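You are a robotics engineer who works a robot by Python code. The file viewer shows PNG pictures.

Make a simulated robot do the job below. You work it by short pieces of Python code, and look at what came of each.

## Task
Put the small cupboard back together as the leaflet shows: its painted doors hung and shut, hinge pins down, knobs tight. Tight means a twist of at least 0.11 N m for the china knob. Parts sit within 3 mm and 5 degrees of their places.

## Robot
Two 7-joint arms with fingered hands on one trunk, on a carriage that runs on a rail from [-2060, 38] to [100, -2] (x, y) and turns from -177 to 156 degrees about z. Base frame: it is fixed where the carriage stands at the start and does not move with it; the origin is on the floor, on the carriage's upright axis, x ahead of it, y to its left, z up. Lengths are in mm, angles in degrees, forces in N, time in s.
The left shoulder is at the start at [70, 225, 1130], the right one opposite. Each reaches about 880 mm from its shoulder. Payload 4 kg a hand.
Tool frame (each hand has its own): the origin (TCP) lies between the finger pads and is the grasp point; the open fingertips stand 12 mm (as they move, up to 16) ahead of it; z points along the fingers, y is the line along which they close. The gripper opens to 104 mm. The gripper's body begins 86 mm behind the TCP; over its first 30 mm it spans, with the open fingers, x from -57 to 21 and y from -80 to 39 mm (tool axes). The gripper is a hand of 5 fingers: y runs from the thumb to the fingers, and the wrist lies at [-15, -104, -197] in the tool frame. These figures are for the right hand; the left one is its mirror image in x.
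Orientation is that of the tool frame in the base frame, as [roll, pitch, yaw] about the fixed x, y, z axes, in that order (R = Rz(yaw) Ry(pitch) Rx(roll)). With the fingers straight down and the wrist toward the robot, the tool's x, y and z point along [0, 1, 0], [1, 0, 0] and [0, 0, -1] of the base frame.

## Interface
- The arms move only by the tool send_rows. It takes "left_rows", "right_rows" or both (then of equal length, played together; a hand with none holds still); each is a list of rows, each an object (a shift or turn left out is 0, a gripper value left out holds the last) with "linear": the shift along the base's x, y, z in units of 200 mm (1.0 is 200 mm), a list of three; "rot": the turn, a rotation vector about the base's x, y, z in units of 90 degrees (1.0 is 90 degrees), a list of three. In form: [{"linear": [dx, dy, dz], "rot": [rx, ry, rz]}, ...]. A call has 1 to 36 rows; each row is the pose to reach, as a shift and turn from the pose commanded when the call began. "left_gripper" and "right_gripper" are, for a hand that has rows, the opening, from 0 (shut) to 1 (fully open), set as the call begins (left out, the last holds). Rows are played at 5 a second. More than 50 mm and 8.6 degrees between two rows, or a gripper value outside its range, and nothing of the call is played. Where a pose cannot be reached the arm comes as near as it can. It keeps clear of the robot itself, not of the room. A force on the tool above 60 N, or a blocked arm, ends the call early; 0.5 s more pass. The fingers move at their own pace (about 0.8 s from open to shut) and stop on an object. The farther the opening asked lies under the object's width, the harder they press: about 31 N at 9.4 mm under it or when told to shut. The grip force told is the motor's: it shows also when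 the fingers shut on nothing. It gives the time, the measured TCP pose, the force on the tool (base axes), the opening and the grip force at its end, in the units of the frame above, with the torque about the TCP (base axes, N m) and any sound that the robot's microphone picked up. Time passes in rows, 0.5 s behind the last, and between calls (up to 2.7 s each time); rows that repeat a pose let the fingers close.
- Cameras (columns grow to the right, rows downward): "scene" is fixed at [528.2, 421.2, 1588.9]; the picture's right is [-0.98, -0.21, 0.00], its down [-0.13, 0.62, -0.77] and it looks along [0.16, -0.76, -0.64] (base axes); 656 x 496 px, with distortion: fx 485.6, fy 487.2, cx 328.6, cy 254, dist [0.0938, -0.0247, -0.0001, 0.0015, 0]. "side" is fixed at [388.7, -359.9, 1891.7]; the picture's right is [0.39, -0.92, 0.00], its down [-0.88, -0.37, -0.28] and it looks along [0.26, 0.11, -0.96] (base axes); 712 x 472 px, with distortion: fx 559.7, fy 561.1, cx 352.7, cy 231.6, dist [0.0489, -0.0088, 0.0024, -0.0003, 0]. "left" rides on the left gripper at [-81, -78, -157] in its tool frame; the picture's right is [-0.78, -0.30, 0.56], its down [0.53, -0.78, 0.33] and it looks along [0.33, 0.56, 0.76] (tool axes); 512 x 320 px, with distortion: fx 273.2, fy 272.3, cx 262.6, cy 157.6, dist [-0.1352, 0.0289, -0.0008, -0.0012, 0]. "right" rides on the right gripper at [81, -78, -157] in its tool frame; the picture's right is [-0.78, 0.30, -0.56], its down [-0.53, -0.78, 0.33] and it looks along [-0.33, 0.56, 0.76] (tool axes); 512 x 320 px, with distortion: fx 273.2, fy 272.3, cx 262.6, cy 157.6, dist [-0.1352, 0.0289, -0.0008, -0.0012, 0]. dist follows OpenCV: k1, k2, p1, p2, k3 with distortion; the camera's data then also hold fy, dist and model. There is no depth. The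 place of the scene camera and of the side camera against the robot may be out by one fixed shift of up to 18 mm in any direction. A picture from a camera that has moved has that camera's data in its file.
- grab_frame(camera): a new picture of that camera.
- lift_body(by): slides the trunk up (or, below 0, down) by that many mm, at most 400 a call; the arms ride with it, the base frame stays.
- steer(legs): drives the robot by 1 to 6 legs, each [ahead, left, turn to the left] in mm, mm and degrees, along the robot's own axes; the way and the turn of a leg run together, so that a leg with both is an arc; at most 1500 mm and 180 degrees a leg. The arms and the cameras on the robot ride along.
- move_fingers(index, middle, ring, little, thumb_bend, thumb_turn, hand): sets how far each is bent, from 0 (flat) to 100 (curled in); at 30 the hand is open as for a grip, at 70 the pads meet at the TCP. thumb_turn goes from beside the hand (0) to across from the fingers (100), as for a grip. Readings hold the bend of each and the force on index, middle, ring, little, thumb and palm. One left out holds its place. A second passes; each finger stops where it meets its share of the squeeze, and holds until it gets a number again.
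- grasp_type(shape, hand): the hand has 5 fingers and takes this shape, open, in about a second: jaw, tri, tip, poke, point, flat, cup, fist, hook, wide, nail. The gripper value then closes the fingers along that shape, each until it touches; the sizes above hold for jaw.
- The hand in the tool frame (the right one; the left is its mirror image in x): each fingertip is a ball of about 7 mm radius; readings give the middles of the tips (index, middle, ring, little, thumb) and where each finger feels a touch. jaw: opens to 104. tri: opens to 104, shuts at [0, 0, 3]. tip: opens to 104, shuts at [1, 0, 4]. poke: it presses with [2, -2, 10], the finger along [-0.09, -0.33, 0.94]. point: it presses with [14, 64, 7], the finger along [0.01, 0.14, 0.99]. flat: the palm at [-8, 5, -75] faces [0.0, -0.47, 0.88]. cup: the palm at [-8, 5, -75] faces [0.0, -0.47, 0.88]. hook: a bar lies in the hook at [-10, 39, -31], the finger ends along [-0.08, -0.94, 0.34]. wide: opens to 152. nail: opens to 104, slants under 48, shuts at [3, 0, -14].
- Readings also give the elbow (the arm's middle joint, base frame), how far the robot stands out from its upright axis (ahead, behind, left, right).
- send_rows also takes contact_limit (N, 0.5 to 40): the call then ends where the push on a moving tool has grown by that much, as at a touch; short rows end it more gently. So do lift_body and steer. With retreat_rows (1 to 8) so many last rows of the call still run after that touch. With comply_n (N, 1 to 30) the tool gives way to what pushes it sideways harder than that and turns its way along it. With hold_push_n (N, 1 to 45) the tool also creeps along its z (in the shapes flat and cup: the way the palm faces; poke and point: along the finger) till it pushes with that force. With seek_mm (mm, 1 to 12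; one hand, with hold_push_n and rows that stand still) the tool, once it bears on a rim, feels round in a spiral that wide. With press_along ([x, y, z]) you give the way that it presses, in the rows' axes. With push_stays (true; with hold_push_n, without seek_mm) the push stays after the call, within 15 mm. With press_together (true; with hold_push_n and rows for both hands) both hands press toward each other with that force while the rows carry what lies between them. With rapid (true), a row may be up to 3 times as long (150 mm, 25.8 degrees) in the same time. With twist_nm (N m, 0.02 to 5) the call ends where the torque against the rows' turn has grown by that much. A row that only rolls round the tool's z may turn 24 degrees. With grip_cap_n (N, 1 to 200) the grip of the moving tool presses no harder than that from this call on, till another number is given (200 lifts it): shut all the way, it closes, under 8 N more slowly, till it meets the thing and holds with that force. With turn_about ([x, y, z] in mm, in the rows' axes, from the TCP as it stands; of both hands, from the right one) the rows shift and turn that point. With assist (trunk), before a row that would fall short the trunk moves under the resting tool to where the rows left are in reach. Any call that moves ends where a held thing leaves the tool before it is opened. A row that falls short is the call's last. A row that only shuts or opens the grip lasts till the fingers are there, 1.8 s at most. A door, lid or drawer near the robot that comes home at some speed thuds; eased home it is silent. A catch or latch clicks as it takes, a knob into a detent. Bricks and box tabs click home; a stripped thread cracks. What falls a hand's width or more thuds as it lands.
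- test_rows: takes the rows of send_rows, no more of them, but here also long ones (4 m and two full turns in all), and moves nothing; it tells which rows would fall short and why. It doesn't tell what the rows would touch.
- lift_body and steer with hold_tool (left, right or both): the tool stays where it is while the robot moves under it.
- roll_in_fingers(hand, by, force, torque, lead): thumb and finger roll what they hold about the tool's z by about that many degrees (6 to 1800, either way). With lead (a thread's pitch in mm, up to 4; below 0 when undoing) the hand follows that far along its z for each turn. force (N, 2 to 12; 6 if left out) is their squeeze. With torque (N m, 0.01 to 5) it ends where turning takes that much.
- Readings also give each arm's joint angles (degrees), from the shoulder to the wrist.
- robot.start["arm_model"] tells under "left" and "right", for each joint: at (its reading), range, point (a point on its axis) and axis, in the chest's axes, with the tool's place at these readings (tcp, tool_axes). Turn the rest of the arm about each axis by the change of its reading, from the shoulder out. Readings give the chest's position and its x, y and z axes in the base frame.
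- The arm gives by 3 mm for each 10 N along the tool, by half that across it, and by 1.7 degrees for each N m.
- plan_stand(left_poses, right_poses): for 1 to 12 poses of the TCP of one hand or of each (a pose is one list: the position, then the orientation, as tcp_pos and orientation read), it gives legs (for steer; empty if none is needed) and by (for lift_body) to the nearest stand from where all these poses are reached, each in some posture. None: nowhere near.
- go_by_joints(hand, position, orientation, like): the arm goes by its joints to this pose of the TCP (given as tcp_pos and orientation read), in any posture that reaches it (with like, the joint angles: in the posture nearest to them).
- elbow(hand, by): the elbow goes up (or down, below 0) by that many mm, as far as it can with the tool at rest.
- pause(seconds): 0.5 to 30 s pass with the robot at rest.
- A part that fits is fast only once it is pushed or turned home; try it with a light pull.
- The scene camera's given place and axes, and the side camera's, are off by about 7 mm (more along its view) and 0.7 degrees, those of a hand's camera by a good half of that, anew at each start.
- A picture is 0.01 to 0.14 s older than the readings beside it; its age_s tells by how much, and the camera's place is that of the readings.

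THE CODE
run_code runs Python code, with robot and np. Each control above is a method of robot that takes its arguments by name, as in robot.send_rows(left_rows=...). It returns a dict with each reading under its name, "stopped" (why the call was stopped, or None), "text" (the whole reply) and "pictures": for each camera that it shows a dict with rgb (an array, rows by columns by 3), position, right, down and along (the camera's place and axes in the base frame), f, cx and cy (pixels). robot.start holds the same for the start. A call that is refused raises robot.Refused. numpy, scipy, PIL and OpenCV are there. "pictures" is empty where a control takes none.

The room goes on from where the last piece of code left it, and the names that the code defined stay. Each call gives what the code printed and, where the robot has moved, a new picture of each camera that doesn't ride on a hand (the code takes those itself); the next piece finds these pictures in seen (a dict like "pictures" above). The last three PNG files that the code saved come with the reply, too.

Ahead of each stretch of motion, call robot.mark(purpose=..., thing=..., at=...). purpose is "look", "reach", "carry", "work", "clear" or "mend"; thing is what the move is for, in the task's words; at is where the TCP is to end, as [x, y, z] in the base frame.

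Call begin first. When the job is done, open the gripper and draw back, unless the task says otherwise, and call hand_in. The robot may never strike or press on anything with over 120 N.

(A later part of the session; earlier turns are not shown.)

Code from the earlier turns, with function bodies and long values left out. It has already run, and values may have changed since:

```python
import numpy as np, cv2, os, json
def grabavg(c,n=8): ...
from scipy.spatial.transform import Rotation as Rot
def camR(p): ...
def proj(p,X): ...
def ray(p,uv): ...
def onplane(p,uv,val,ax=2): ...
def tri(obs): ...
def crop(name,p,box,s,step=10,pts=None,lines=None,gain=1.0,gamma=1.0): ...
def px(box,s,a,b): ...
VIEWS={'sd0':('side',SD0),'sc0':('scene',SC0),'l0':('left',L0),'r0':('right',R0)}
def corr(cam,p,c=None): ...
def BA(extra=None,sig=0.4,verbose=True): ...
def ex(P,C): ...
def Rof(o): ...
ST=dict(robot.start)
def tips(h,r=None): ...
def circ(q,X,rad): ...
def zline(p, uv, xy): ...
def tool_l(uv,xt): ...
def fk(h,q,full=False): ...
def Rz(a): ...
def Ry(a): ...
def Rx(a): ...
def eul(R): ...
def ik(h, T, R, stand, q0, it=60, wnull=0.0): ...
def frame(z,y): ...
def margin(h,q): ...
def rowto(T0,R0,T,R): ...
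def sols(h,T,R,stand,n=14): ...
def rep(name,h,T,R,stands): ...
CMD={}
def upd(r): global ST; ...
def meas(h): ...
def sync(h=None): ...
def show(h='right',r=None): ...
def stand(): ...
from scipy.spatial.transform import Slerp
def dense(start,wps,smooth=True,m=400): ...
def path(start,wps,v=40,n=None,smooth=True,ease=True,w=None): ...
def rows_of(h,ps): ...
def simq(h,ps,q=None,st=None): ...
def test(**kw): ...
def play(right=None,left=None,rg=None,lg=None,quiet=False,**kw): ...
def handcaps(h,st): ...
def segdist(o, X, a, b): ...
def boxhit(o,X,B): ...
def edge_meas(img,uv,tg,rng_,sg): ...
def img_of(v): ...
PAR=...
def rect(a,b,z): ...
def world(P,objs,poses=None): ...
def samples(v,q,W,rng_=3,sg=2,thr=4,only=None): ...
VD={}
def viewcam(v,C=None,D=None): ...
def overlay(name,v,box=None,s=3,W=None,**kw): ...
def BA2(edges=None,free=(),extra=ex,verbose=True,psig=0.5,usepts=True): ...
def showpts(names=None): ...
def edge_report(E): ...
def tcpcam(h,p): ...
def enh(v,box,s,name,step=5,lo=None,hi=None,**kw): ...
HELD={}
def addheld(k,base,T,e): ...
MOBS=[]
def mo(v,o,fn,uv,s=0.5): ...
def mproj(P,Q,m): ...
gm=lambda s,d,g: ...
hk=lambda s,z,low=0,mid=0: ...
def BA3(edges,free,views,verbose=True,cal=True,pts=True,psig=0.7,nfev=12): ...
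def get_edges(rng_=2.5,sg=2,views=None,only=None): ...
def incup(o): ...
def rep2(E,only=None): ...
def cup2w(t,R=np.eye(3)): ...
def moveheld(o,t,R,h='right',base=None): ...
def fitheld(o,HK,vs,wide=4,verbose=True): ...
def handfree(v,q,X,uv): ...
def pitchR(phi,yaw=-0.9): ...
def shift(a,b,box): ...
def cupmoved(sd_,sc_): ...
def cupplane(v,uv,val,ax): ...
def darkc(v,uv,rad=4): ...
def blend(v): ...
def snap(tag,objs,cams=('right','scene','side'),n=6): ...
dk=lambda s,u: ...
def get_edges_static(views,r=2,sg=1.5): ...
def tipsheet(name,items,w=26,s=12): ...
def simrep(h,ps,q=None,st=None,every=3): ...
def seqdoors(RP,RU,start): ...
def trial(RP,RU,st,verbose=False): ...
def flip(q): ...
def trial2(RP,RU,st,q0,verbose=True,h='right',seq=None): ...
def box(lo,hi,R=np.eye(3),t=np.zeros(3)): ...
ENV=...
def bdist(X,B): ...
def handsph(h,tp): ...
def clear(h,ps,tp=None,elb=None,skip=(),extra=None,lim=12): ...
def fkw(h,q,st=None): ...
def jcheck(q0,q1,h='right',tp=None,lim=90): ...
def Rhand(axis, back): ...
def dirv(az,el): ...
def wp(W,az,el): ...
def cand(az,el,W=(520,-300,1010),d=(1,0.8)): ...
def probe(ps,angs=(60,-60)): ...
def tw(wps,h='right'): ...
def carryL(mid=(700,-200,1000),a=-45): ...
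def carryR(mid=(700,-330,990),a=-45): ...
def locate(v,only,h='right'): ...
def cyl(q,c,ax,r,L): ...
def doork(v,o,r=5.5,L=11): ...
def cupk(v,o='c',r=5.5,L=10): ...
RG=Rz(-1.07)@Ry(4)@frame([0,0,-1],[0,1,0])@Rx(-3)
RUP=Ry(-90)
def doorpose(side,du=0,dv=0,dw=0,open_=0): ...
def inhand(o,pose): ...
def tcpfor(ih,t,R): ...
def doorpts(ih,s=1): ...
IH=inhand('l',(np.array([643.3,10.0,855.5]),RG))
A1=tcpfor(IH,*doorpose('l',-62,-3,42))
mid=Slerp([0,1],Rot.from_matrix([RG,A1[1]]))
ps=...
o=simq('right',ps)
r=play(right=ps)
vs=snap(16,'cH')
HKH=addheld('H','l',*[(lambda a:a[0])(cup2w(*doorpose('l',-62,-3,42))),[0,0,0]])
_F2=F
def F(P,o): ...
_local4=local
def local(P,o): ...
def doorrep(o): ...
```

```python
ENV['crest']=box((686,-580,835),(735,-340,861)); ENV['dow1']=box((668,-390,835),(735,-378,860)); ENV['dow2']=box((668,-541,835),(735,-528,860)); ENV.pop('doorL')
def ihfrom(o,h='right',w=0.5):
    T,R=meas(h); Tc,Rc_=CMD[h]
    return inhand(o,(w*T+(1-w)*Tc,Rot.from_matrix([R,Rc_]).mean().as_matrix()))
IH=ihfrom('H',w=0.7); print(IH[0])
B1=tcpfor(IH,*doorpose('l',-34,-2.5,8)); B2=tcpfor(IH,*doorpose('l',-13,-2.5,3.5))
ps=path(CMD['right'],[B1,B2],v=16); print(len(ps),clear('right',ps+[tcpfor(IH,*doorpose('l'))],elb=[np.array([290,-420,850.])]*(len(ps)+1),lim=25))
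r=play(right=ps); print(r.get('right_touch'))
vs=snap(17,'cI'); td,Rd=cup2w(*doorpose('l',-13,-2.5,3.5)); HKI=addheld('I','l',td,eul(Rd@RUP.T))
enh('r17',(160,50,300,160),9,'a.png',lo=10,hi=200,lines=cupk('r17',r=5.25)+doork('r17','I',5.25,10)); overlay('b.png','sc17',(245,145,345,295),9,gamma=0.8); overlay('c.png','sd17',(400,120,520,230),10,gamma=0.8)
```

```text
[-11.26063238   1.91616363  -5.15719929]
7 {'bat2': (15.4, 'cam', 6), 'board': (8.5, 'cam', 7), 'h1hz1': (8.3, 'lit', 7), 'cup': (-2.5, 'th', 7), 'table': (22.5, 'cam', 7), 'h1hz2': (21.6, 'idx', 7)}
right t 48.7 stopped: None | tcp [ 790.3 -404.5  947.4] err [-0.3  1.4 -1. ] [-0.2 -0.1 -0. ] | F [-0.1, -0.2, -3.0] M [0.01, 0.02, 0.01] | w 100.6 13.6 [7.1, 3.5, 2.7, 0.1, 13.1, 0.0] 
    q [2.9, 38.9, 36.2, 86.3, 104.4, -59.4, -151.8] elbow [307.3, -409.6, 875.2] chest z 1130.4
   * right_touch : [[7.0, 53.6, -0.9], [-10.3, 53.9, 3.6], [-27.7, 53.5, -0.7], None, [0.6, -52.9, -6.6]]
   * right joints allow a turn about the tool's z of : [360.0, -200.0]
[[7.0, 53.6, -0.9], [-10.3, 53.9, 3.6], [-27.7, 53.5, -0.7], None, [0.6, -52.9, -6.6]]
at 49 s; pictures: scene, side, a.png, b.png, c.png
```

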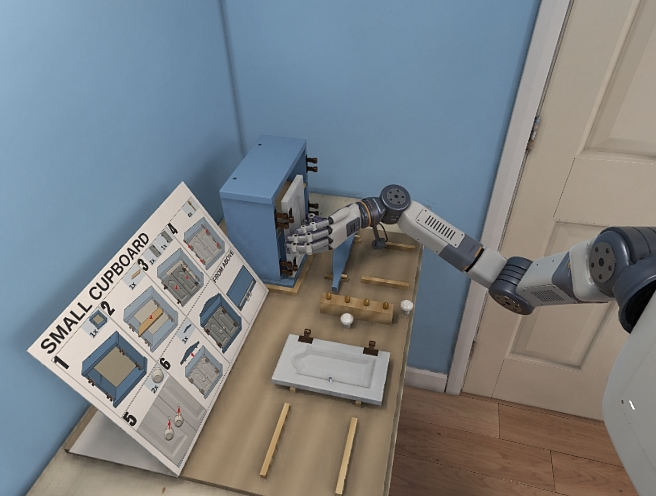

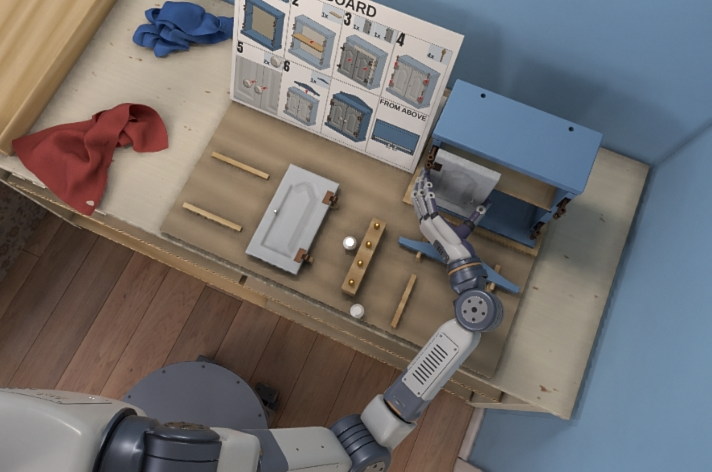

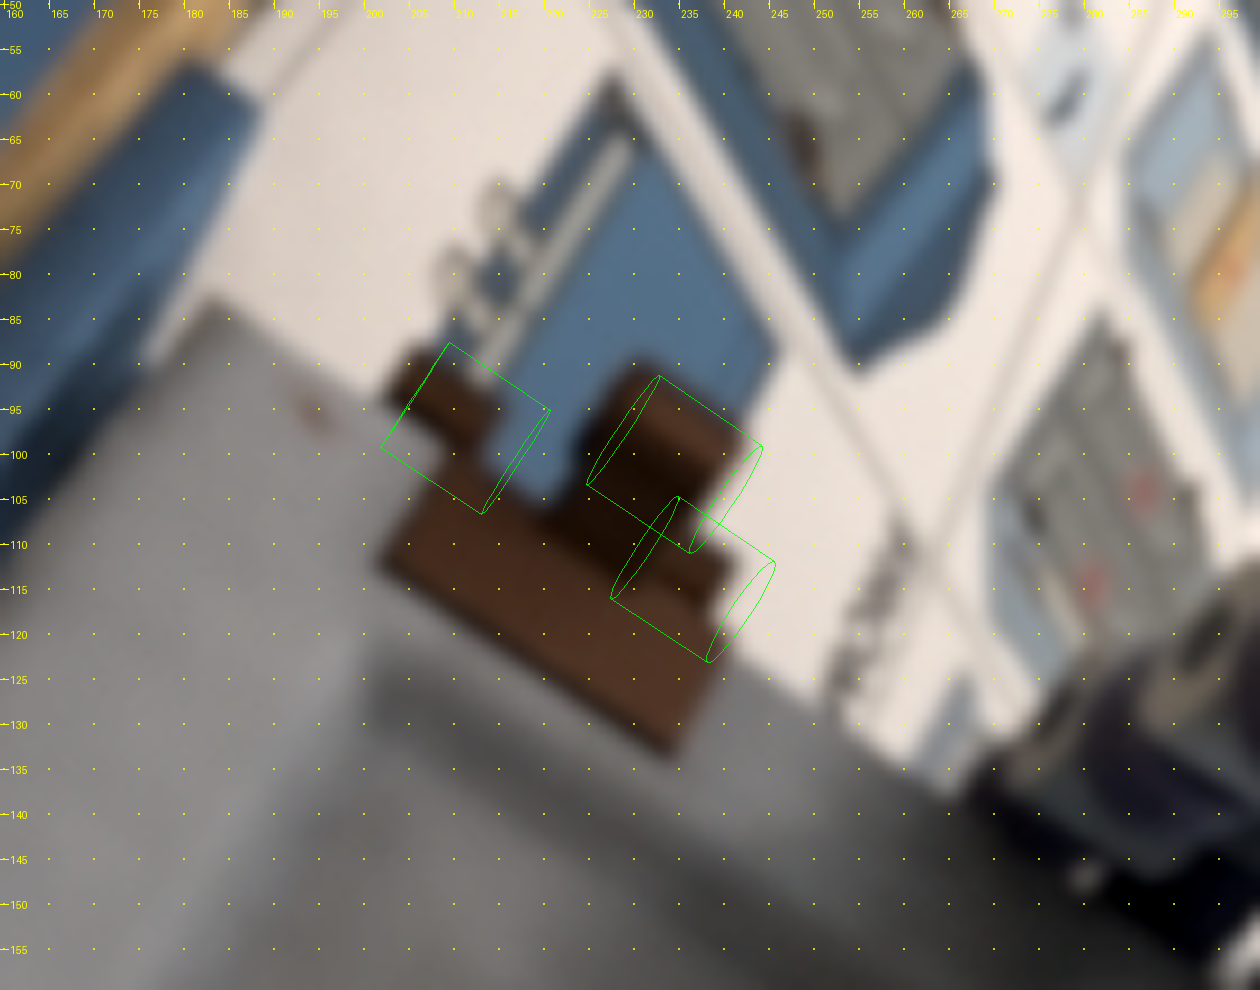

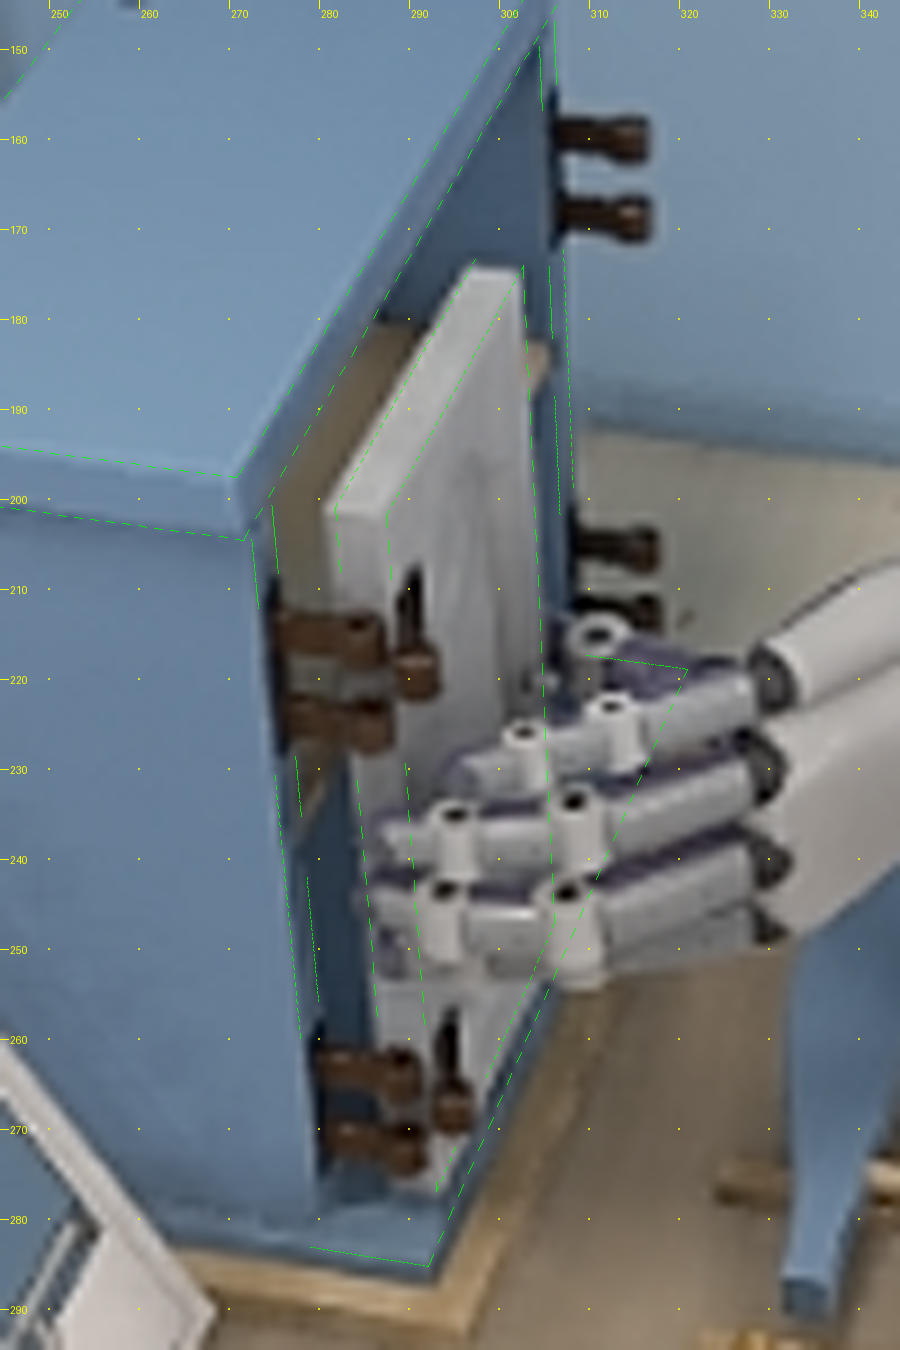

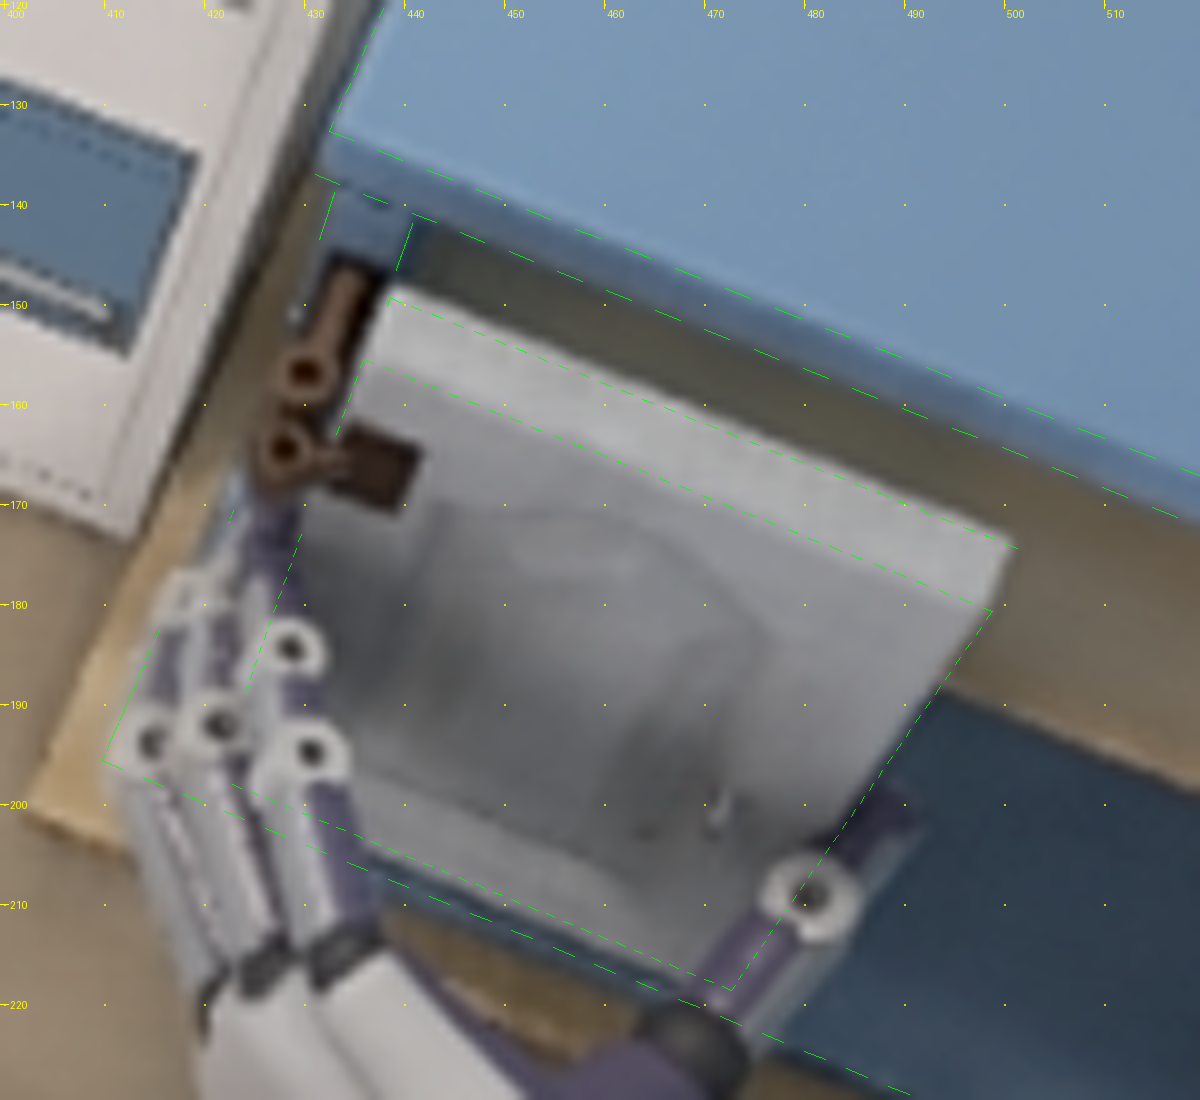

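```python
import inspect
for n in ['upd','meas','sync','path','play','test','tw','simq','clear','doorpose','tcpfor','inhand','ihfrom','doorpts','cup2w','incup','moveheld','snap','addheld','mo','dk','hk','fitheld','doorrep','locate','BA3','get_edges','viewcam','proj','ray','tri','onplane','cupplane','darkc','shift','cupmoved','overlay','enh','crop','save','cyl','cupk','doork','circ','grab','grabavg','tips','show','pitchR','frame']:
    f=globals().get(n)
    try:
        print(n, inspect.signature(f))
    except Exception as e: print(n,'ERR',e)
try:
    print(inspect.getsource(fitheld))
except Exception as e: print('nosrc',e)
print(list(VIEWS.keys()))
print(HKI)
print(IH)
```

```text
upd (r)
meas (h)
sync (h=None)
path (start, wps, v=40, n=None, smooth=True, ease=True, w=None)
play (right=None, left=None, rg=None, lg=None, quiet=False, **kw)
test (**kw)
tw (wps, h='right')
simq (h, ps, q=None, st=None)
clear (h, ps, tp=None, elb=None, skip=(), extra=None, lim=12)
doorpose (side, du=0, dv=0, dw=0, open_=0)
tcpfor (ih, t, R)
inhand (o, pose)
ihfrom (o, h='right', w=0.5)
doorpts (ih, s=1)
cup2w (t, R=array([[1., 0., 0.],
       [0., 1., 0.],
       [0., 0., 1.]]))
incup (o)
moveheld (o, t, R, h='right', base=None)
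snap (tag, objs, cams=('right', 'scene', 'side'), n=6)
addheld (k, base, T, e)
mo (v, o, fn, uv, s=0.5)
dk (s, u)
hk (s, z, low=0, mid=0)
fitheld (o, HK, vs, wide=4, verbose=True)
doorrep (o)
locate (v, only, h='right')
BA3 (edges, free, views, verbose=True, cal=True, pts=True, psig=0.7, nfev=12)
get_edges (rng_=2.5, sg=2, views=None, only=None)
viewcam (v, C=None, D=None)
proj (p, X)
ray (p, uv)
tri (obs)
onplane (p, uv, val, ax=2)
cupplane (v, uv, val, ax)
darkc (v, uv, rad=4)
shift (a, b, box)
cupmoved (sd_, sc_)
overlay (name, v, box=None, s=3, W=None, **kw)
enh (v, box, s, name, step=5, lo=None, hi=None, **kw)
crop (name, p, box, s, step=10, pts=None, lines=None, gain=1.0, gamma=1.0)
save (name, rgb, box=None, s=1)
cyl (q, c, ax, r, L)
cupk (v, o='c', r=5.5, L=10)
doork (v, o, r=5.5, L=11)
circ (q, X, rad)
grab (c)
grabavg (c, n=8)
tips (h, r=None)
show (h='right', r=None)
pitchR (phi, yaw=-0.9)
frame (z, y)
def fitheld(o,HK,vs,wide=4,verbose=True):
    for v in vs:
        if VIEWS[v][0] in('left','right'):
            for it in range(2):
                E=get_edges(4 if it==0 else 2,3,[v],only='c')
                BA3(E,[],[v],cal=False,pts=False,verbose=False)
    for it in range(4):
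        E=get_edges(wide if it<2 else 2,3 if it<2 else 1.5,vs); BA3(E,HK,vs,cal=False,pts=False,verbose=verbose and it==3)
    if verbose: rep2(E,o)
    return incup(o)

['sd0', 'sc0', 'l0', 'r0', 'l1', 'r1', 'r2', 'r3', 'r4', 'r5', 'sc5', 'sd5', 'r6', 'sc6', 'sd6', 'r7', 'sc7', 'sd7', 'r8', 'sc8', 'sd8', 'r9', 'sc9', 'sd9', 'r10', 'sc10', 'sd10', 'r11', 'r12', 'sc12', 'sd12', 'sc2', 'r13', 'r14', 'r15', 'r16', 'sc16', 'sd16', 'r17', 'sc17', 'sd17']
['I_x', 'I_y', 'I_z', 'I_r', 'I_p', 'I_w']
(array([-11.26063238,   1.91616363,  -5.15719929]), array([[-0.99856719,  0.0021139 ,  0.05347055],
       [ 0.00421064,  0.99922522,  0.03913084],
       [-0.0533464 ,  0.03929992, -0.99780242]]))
at 49 s; pictures: none, as the robot has not moved
```

```python
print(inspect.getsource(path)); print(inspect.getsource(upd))
print({k:round(float(v),2) for k,v in PAR.items() if '_' not in k or k[:2] in('c_','I_','r_','kl')})
print([ (m[0],m[1],m[3]) for m in MOBS if m[0].endswith('17') or m[0].endswith('16')])
vs=['r17','sc17','sd17']
print([darkc('sd17',u,2.5) for u in [(428,164.4),(430,156.6)]])
enh('sd17',(405,140,455,190),16,'a.png',lines=cupk('sd17')+doork('sd17','I'))
enh('sc17',(265,195,325,285),10,'b.png',lines=cupk('sc17')+doork('sc17','I'))
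enh('r17',(170,60,290,150),8,'c.png',lines=cupk('r17')+doork('r17','I'))
```

```text
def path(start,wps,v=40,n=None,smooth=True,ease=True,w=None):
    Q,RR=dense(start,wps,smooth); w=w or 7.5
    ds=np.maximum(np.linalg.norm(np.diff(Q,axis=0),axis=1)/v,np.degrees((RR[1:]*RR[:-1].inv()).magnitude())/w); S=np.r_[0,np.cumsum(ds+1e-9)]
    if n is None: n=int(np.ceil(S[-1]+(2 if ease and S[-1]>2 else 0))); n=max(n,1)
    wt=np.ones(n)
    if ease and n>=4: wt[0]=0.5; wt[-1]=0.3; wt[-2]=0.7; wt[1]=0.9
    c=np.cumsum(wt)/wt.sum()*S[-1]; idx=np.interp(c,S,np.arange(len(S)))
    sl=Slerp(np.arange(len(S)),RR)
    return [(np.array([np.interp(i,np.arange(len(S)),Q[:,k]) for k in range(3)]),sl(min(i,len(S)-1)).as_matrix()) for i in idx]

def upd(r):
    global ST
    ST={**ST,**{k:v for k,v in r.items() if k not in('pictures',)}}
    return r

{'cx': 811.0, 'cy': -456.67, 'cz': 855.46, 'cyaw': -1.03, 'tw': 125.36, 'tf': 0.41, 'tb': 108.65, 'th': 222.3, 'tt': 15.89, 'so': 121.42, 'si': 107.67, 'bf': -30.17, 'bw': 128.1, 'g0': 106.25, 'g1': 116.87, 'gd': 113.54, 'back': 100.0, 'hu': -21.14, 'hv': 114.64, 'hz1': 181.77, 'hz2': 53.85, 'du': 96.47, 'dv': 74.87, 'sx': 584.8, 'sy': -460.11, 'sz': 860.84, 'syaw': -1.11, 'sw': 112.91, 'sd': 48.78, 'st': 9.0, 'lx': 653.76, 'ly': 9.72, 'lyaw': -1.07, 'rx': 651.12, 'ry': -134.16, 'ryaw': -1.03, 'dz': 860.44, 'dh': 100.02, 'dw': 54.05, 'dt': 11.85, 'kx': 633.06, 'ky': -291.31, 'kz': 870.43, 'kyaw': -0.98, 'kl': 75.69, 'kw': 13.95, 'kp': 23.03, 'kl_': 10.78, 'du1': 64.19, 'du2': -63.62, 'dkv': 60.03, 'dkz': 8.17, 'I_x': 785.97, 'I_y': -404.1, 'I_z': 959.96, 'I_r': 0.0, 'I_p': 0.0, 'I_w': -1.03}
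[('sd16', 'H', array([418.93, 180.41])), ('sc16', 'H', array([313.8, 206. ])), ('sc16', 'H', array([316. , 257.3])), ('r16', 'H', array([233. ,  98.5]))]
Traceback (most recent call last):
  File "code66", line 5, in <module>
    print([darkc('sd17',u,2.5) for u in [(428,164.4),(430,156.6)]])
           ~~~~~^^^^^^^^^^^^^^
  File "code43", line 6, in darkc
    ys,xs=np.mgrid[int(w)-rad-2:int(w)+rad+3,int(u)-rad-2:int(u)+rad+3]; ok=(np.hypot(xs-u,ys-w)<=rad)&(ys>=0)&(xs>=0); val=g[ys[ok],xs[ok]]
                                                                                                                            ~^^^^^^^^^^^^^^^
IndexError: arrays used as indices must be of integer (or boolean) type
at 49 s; pictures: none, as the robot has not moved
```

```python
print([darkc('sd17',u,2) for u in [(428,164.4),(430,156.6)]])
enh('sd17',(405,140,455,190),16,'a.png',lines=cupk('sd17')+doork('sd17','I'))
enh('sc17',(265,195,325,285),10,'b.png',lines=cupk('sc17')+doork('sc17','I'))
enh('r17',(170,60,290,150),8,'c.png',lines=cupk('r17')+doork('r17','I'))
```

```text
[(np.float64(428.02), np.float64(164.43)), (np.float64(430.06), np.float64(156.62))]
at 49 s; pictures: a.png, b.png, c.png
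```

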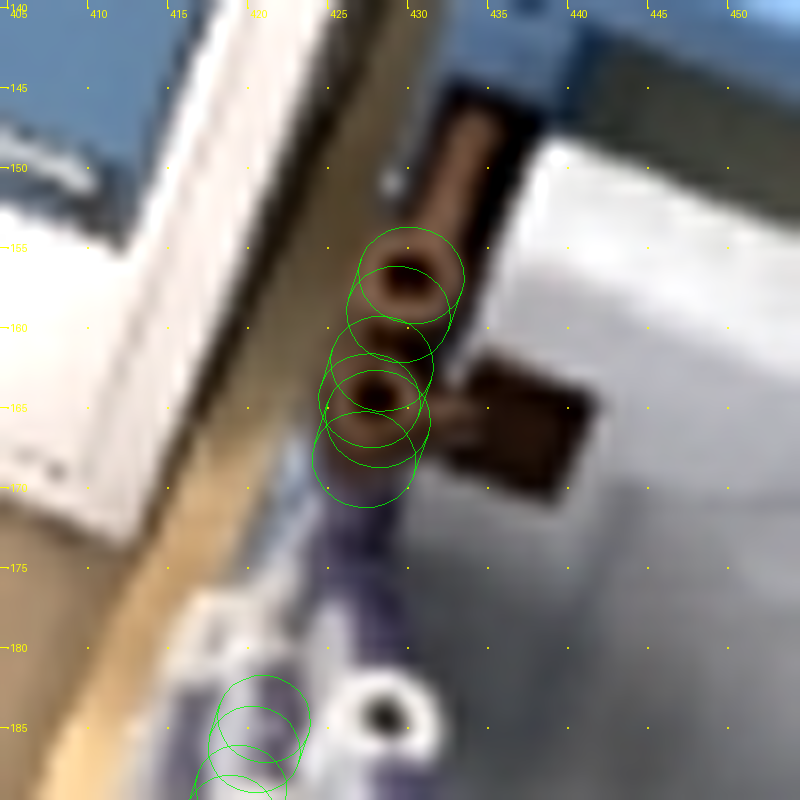

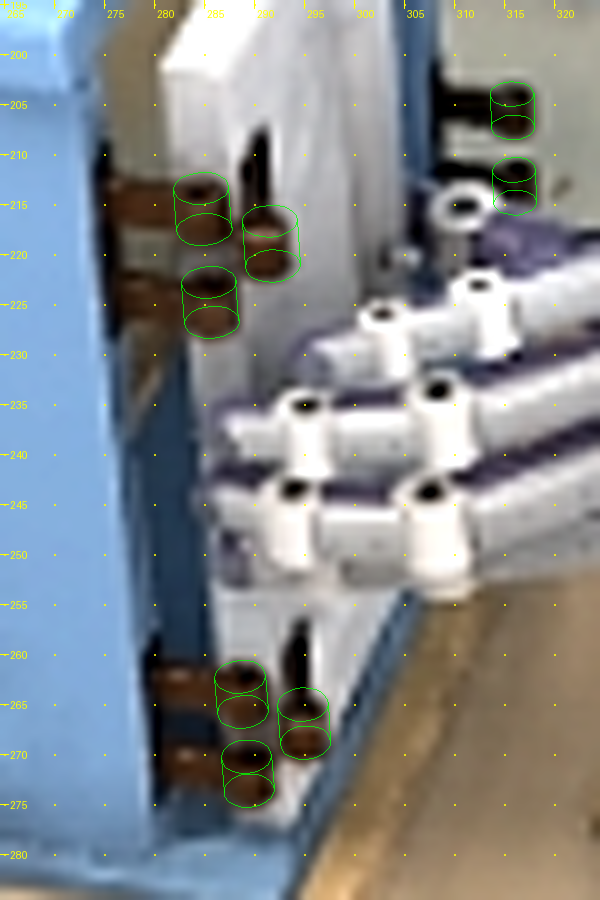

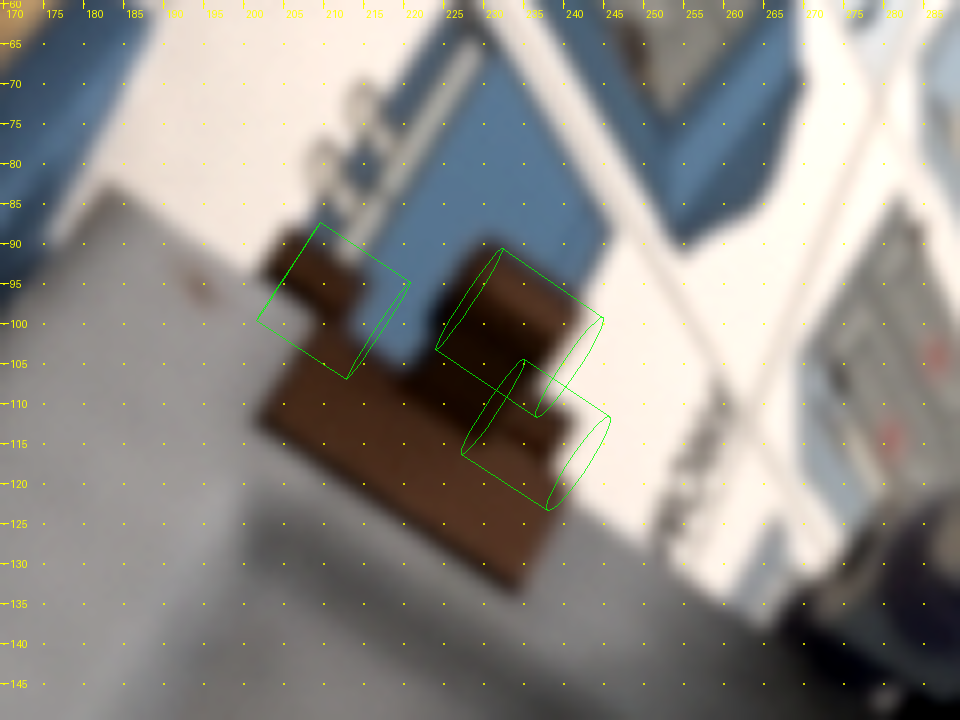

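```python
dkt=lambda s,u,off=5.0:(lambda P:(P[u]+off,s*P['dkv'],P['dkz']))
mo('sd17','I',dkt(1,'du1'),(428.02,164.43),0.25)
mo('sd17','c',hk(1,'hz1'),(430.06,156.62),0.25)
mo('sc17','I',dk(1,'du1'),(290.8,219.3),0.5); mo('sc17','I',dk(1,'du2'),(294.8,267.7),0.5)
mo('r17','I',dk(1,'du2'),(232,99),1.0)
fitheld('I',HKI,vs); doorrep('I')
print({v:VD[v].round(2) for v in vs})
enh('r17',(170,60,290,150),8,'c.png',lines=cupk('r17',r=5.25)+doork('r17','I',r=5.25,L=10))
overlay('a.png','r17',s=2)
enh('sc17',(265,195,325,285),10,'b.png',lines=cupk('sc17',r=5.25)+doork('sc17','I',r=5.25,L=10))
```

```text
r17 [ 1.27 -2.91  2.53  0.14 -0.24  0.05]
I_x=785.66(0.17) I_y=-402.20(0.23) I_z=959.20(0.13) I_r=0.82(0.12) I_p=0.92(0.10) I_w=-0.97(0.20)
pts>0.8px [(84, 'r17', (1.7, 1.5))]
r17 [('I0', 12, -0.16, 0.54), ('I1', 22, 0.18, 0.2), ('I2', 46, -0.05, 0.16), ('I3', 9, 0.31, 0.32)]
sc17 [('I0', 13, -0.56, 0.49), ('I1', 12, 0.39, 0.16), ('I2', 6, -0.19, 0.07), ('I3', 7, -0.95, 0.89), ('I4', 12, 0.44, 0.08), ('I7', 3, 0.56, 0.1)]
sd17 [('I0', 16, -0.91, 0.39), ('I1', 14, -0.04, 0.14), ('I2', 9, -0.2, 0.53), ('I3', 4, 0.08, 0.14), ('I4', 15, 0.64, 0.11)]
upper knuckle off [-12.36  -1.54   3.63]
lower knuckle off [-14.42   0.28   3.77]
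centre [-26.31  54.   103.74] turn [0.82 0.92 0.06] bottom w [np.float64(4.51), np.float64(4.32), np.float64(2.97), np.float64(2.77)] back u [np.float64(-12.7), np.float64(-12.7), np.float64(-16.0), np.float64(-15.9)]
Traceback (most recent call last):
  File "code68", line 7, in <module>
    print({v:VD[v].round(2) for v in vs})
             ~~^^^
KeyError: 'sc17'
at 49 s; pictures: none, as the robot has not moved
```

```python
enh('r17',(170,60,290,150),8,'c.png',lines=cupk('r17',r=5.25)+doork('r17','I',r=5.25,L=10))
overlay('a.png','r17',s=2)
enh('sc17',(265,195,325,285),10,'b.png',lines=cupk('sc17',r=5.25)+doork('sc17','I',r=5.25,L=10))
print(inhand('I',CMD['right']), CMD['right'], meas('right'))
```

```text
(array([-10.47591398,   3.8158663 ,  -5.38612123]), array([[-0.99922719, -0.01211102,  0.03739456],
       [-0.01068426,  0.999216  ,  0.03812116],
       [-0.03782693,  0.03769217, -0.99857319]])) (array([ 790.56201061, -405.87127378,  948.43449324]), array([[-0.05342375, -0.02111243,  0.99834872],
       [ 0.00307741,  0.99976824,  0.02130712],
       [-0.99856719,  0.00421064, -0.0533464 ]])) (array([ 790.3, -404.5,  947.4]), array([[-0.05233564, -0.02090894,  0.99841064],
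       [ 0.00018269,  0.99978057,  0.0209472 ],
       [-0.99862953,  0.00127868, -0.05232033]]))
at 49 s; pictures: c.png, a.png, b.png
```

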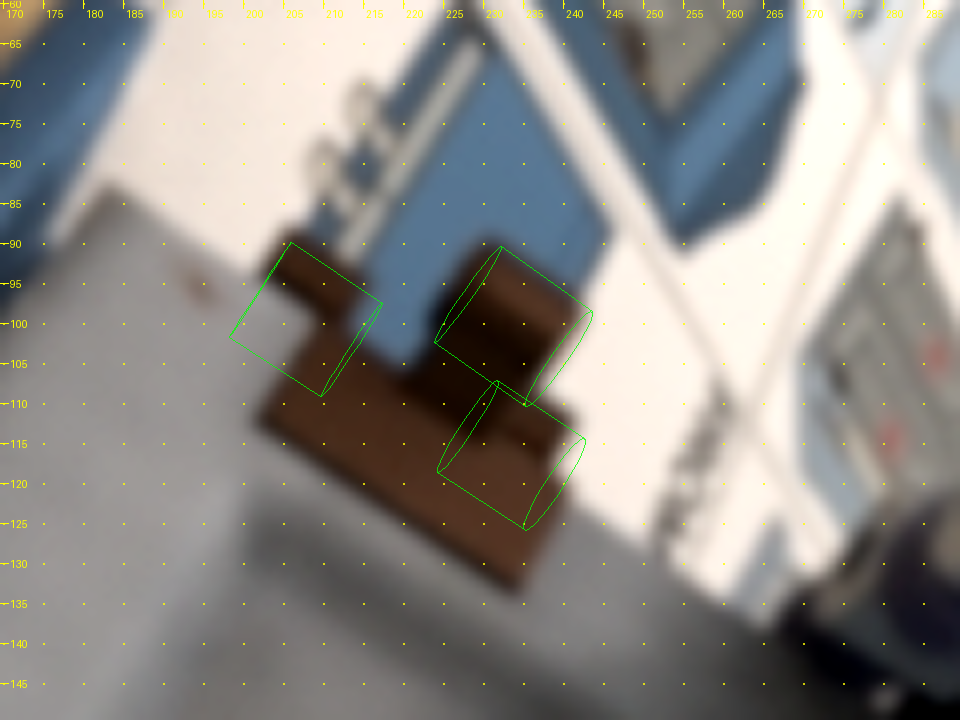

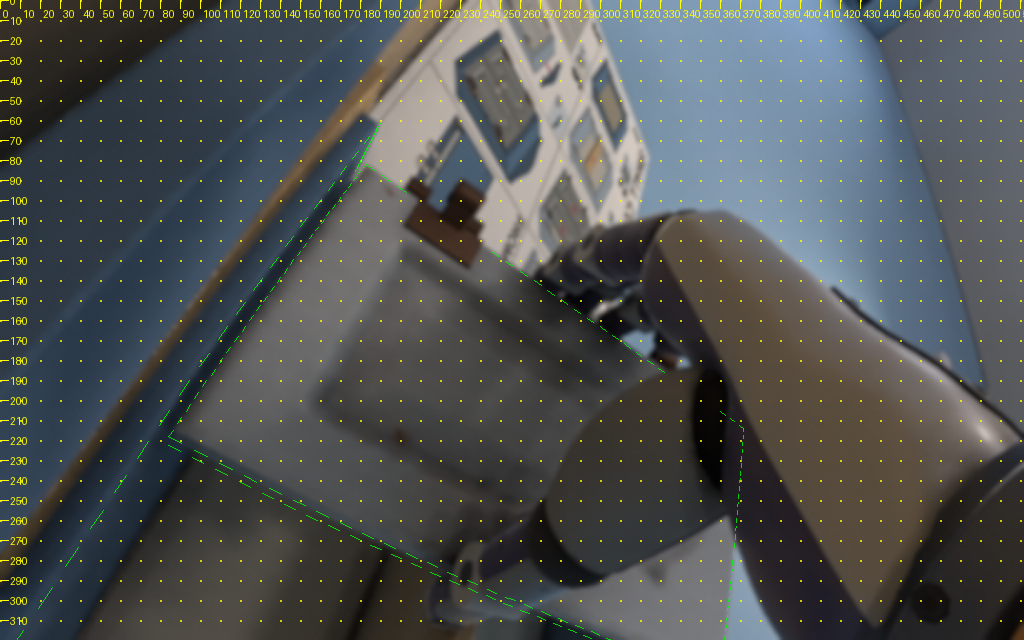

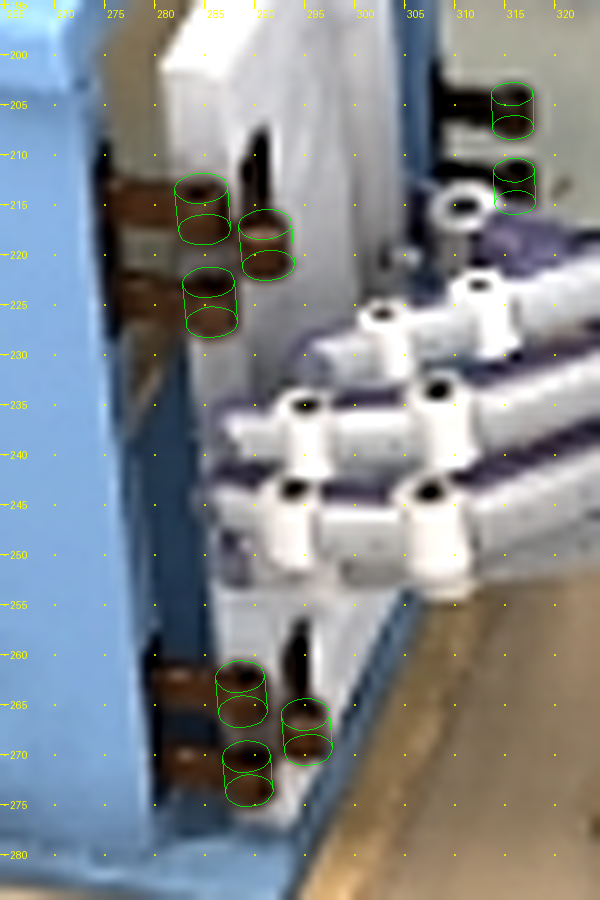

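```python
IH=inhand('I',CMD['right'])
wp=[tcpfor(IH,*doorpose('l',-12.6,-1.5,2.6)),tcpfor(IH,*doorpose('l',-12.3,-1.5,0.0))]
ps=path(CMD['right'],wp[:1],n=2,ease=False)+path(wp[0],wp[1:],n=6,ease=False)
print(ST['right_ft_force'],ST['right_moment'])
robot.mark(purpose='carry',thing='left door',at=[float(x) for x in tcpfor(IH,*doorpose('l'))[0]])
r=play(right=ps,contact_limit=3)
print([p[0].round(1) for p in ps])
```

```text
[-0.1, -0.2, -3.0] [0.01, 0.02, 0.01]
right t 50.8 stopped: None | tcp [ 793.3 -406.2  943.1] err [ 1.5  0.7 -2.7] [0.2 0.3 0.1] | F [-0.5, 0.4, -1.9] M [0.03, 0.03, 0.01] | w 105.7 14.2 [7.1, 2.9, 2.4, 0.0, 12.2, 0.0] 
    q [3.5, 38.6, 36.1, 85.1, 104.6, -59.8, -153.8] elbow [311.6, -410.0, 872.4] chest z 1130.4
   * right_touch : [[6.8, 53.9, -0.6], [-11.4, 54.2, 3.0], [-27.7, 54.2, -1.2], None, [1.1, -54.0, -5.1]]
   * right joints allow a turn about the tool's z of : [360.0, -200.0]
[array([ 791. , -406.4,  948.4]), array([ 791.5, -406.9,  948.4]), array([ 791.5, -406.9,  948. ]), array([ 791.6, -406.9,  947.6]), array([ 791.6, -406.9,  947.1]), array([ 791.7, -406.9,  946.7]), array([ 791.7, -406.9,  946.3]), array([ 791.8, -406.9,  945.8])]
at 51 s; pictures: scene, side
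```

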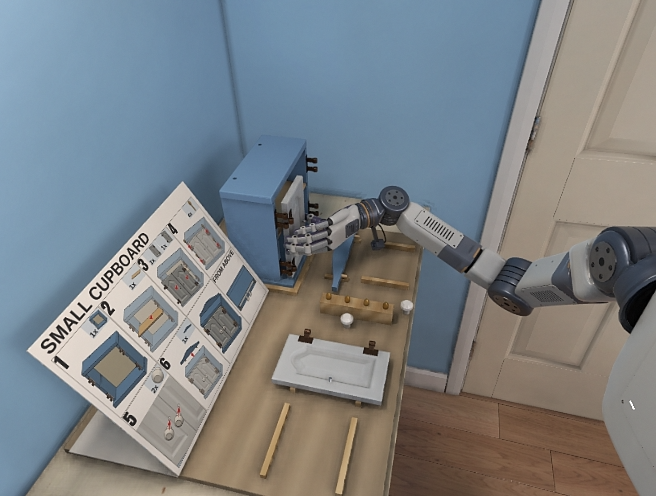

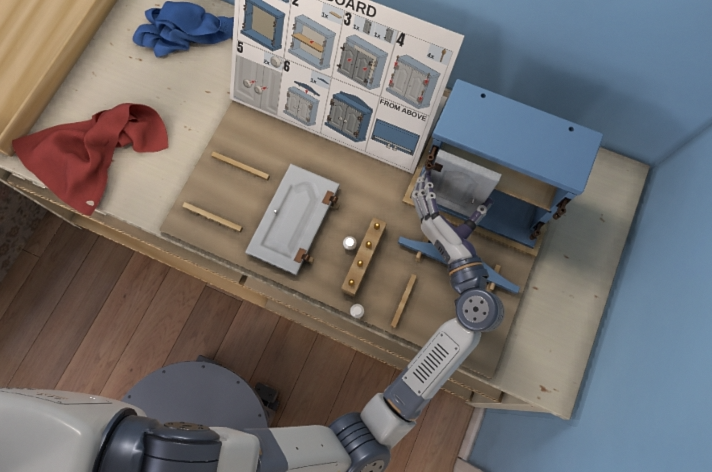

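```python
vs=snap('18','cJ')
t,R=cup2w(*doorpose('l',-12.3,-1.5,0.0))
HKJ=addheld('J','l',t,eul(R@RUP.T))
print(vs, darkc('sd18',(428.5,164.8),2),darkc('sd18',(430,156.6),2))
fitheld('J',HKJ,vs); doorrep('J')
enh('r18',(170,60,290,150),8,'c.png',lines=cupk('r18',r=5.25)+doork('r18','J',r=5.25,L=10))
enh('sd18',(405,140,455,190),16,'a.png',lines=cupk('sd18',r=5.25)+doork('sd18','J',r=5.25,L=10))
enh('sc18',(265,195,325,285),10,'b.png',lines=cupk('sc18',r=5.25)+doork('sc18','J',r=5.25,L=10))
```

```text
['r18', 'sc18', 'sd18'] (np.float64(428.52), np.float64(164.97)) (np.float64(430.05), np.float64(156.61))
r18 [ 1.3  -0.83  0.82 -0.01 -0.11 -0.14]
J_x=788.42(0.16) J_y=-404.19(0.22) J_z=954.98(0.14) J_r=0.12(0.10) J_p=-0.23(0.09) J_w=-1.85(0.18)
pts>0.8px []
r18 [('J0', 11, 0.16, 0.23), ('J1', 24, -0.08, 0.45), ('J2', 20, 0.24, 0.73), ('J3', 9, -0.14, 0.32), ('J5', 3, -0.01, 0.17)]
sc18 [('J0', 13, -0.35, 0.49), ('J1', 12, 0.18, 0.19), ('J2', 5, 0.13, 0.11), ('J3', 6, -0.05, 0.77), ('J4', 12, 0.59, 0.1), ('J7', 3, -0.19, 0.18)]
sd18 [('J0', 16, -0.6, 0.26), ('J1', 14, -0.07, 0.1), ('J2', 10, -0.2, 0.14), ('J3', 4, 0.06, 0.08), ('J4', 15, 0.81, 0.14)]
upper knuckle off [-9.95 -2.56 -1.47]
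lower knuckle off [-9.44 -2.31 -1.36]
centre [-23.52  52.07  99.52] turn [ 0.12 -0.23 -0.82] bottom w [np.float64(-0.39), np.float64(-0.34), np.float64(-0.61), np.float64(-0.56)] back u [np.float64(-11.2), np.float64(-12.7), np.float64(-10.4), np.float64(-11.9)]
at 51 s; pictures: c.png, a.png, b.png
```

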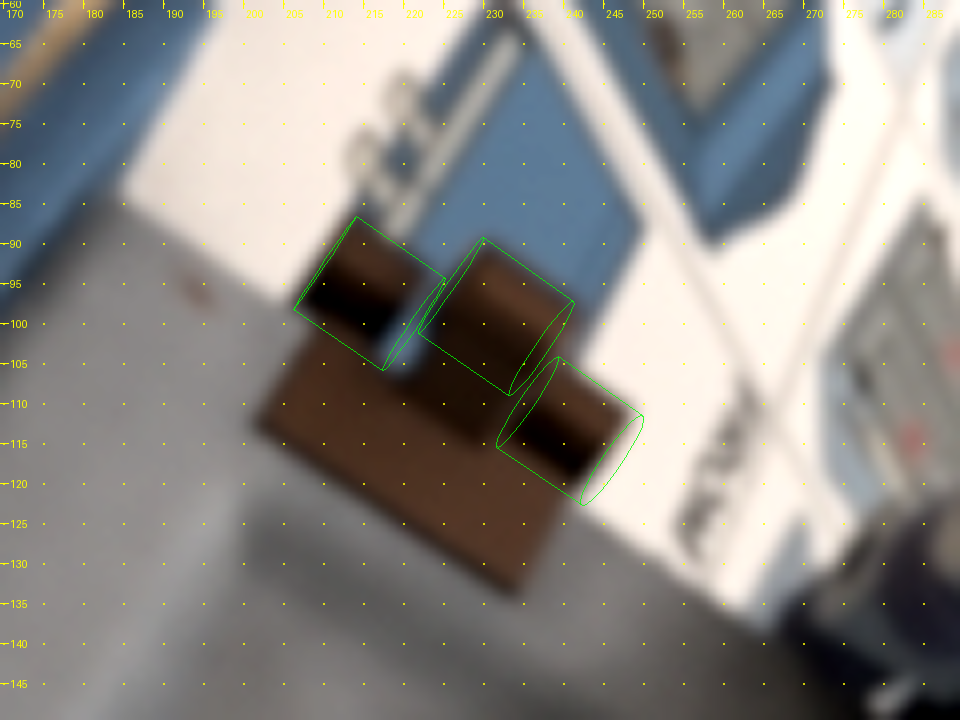

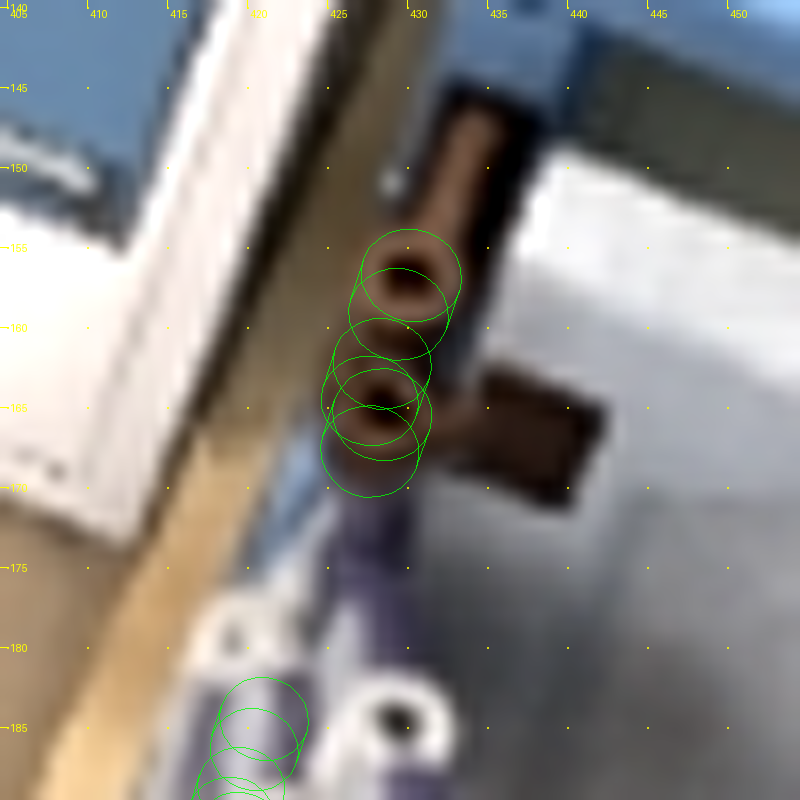

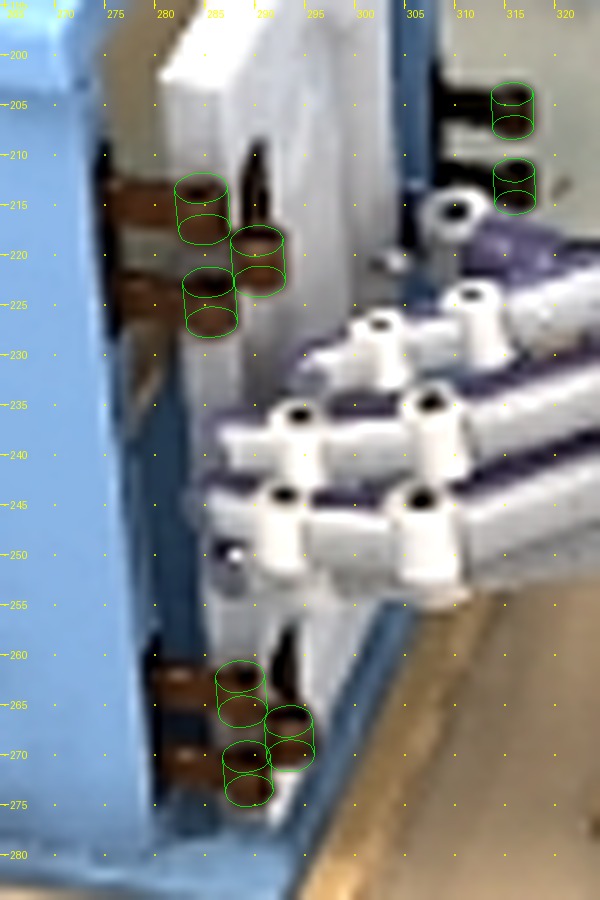

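```python
IH=inhand('J',CMD['right'])
wp=[tcpfor(IH,*doorpose('l',-5,-1.2,-0.8,0.8)),tcpfor(IH,*doorpose('l',-0.3,0,-0.9,0.8))]
ps=path(CMD['right'],wp,n=7,ease=False)
print([p[0].round(1) for p in ps])
r=play(right=ps,contact_limit=2.5)
vs=snap('19','cK')
t,R=cup2w(*doorpose('l',0,0,-0.9,0.8))
HKK=addheld('K','l',t,eul(R@RUP.T))
print(vs, darkc('sd19',(430,156.6),2))
fitheld('K',HKK,vs); doorrep('K')
enh('r19',(170,60,290,150),8,'c.png',lines=cupk('r19',r=5.25)+doork('r19','K',r=5.25,L=10))
enh('sd19',(405,140,455,190),16,'a.png')
enh('sc19',(265,195,325,285),10,'b.png')
```

```text
[array([ 793.1, -406.6,  946.1]), array([ 794.4, -406.3,  946.3]), array([ 795.8, -406. ,  946.5]), array([ 797.1, -405.7,  946.5]), array([ 798.5, -405.3,  946.5]), array([ 799.8, -405. ,  946.5]), array([ 801.2, -404.7,  946.4])]
right t 52.5 stopped: None | tcp [ 800.  -402.3  944.8] err [-1.2  2.4 -1.6] [0.2 0.  0.1] | F [0.2, 0.0, -2.7] M [-0.06, 0.03, 0.02] | w 106.0 13.2 [6.9, 2.8, 2.7, 0.0, 12.0, 0.0] 
    q [5.1, 38.9, 34.8, 83.9, 104.2, -59.5, -153.9] elbow [319.7, -405.0, 872.0] chest z 1130.4
   * right_touch : [[6.6, 54.3, -1.1], [-9.7, 54.6, 2.6], [-27.9, 53.1, -0.6], None, [0.3, -54.0, -6.3]]
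   * right joints allow a turn about the tool's z of : [360.0, -200.0]
['r19', 'sc19', 'sd19'] (np.float64(430.07), np.float64(156.67))
r19 [ 0.12 -2.73  2.42  0.09 -0.27  0.03]
K_x=795.79(0.15) K_y=-401.40(0.25) K_z=956.92(0.12) K_r=-0.02(0.12) K_p=-0.09(0.09) K_w=-0.55(0.20)
pts>0.8px []
r19 [('K0', 11, 0.04, 0.48), ('K1', 21, 0.14, 0.1), ('K2', 27, 0.07, 0.28), ('K3', 8, 0.23, 0.23)]
sc19 [('K0', 13, -0.42, 0.19), ('K1', 12, 0.2, 0.24), ('K2', 4, -0.08, 0.04), ('K3', 6, -0.51, 0.88), ('K4', 11, 0.66, 0.12), ('K7', 2, 0.54, 0.3)]
sd19 [('K0', 16, -0.7, 0.3), ('K1', 14, -0.11, 0.19), ('K2', 10, -0.15, 0.52), ('K3', 3, -0.05, 0.12), ('K4', 15, 0.98, 0.2)]
upper knuckle off [-3.83  0.33  0.34]
lower knuckle off [-3.63  0.29  0.45]
centre [-16.2   54.99 101.45] turn [-0.02 -0.09  0.48] bottom w [np.float64(1.42), np.float64(1.43), np.float64(1.45), np.float64(1.47)] back u [np.float64(-4.8), np.float64(-3.9), np.float64(-4.5), np.float64(-3.6)]
at 53 s; pictures: scene, side, c.png, a.png, b.png
```

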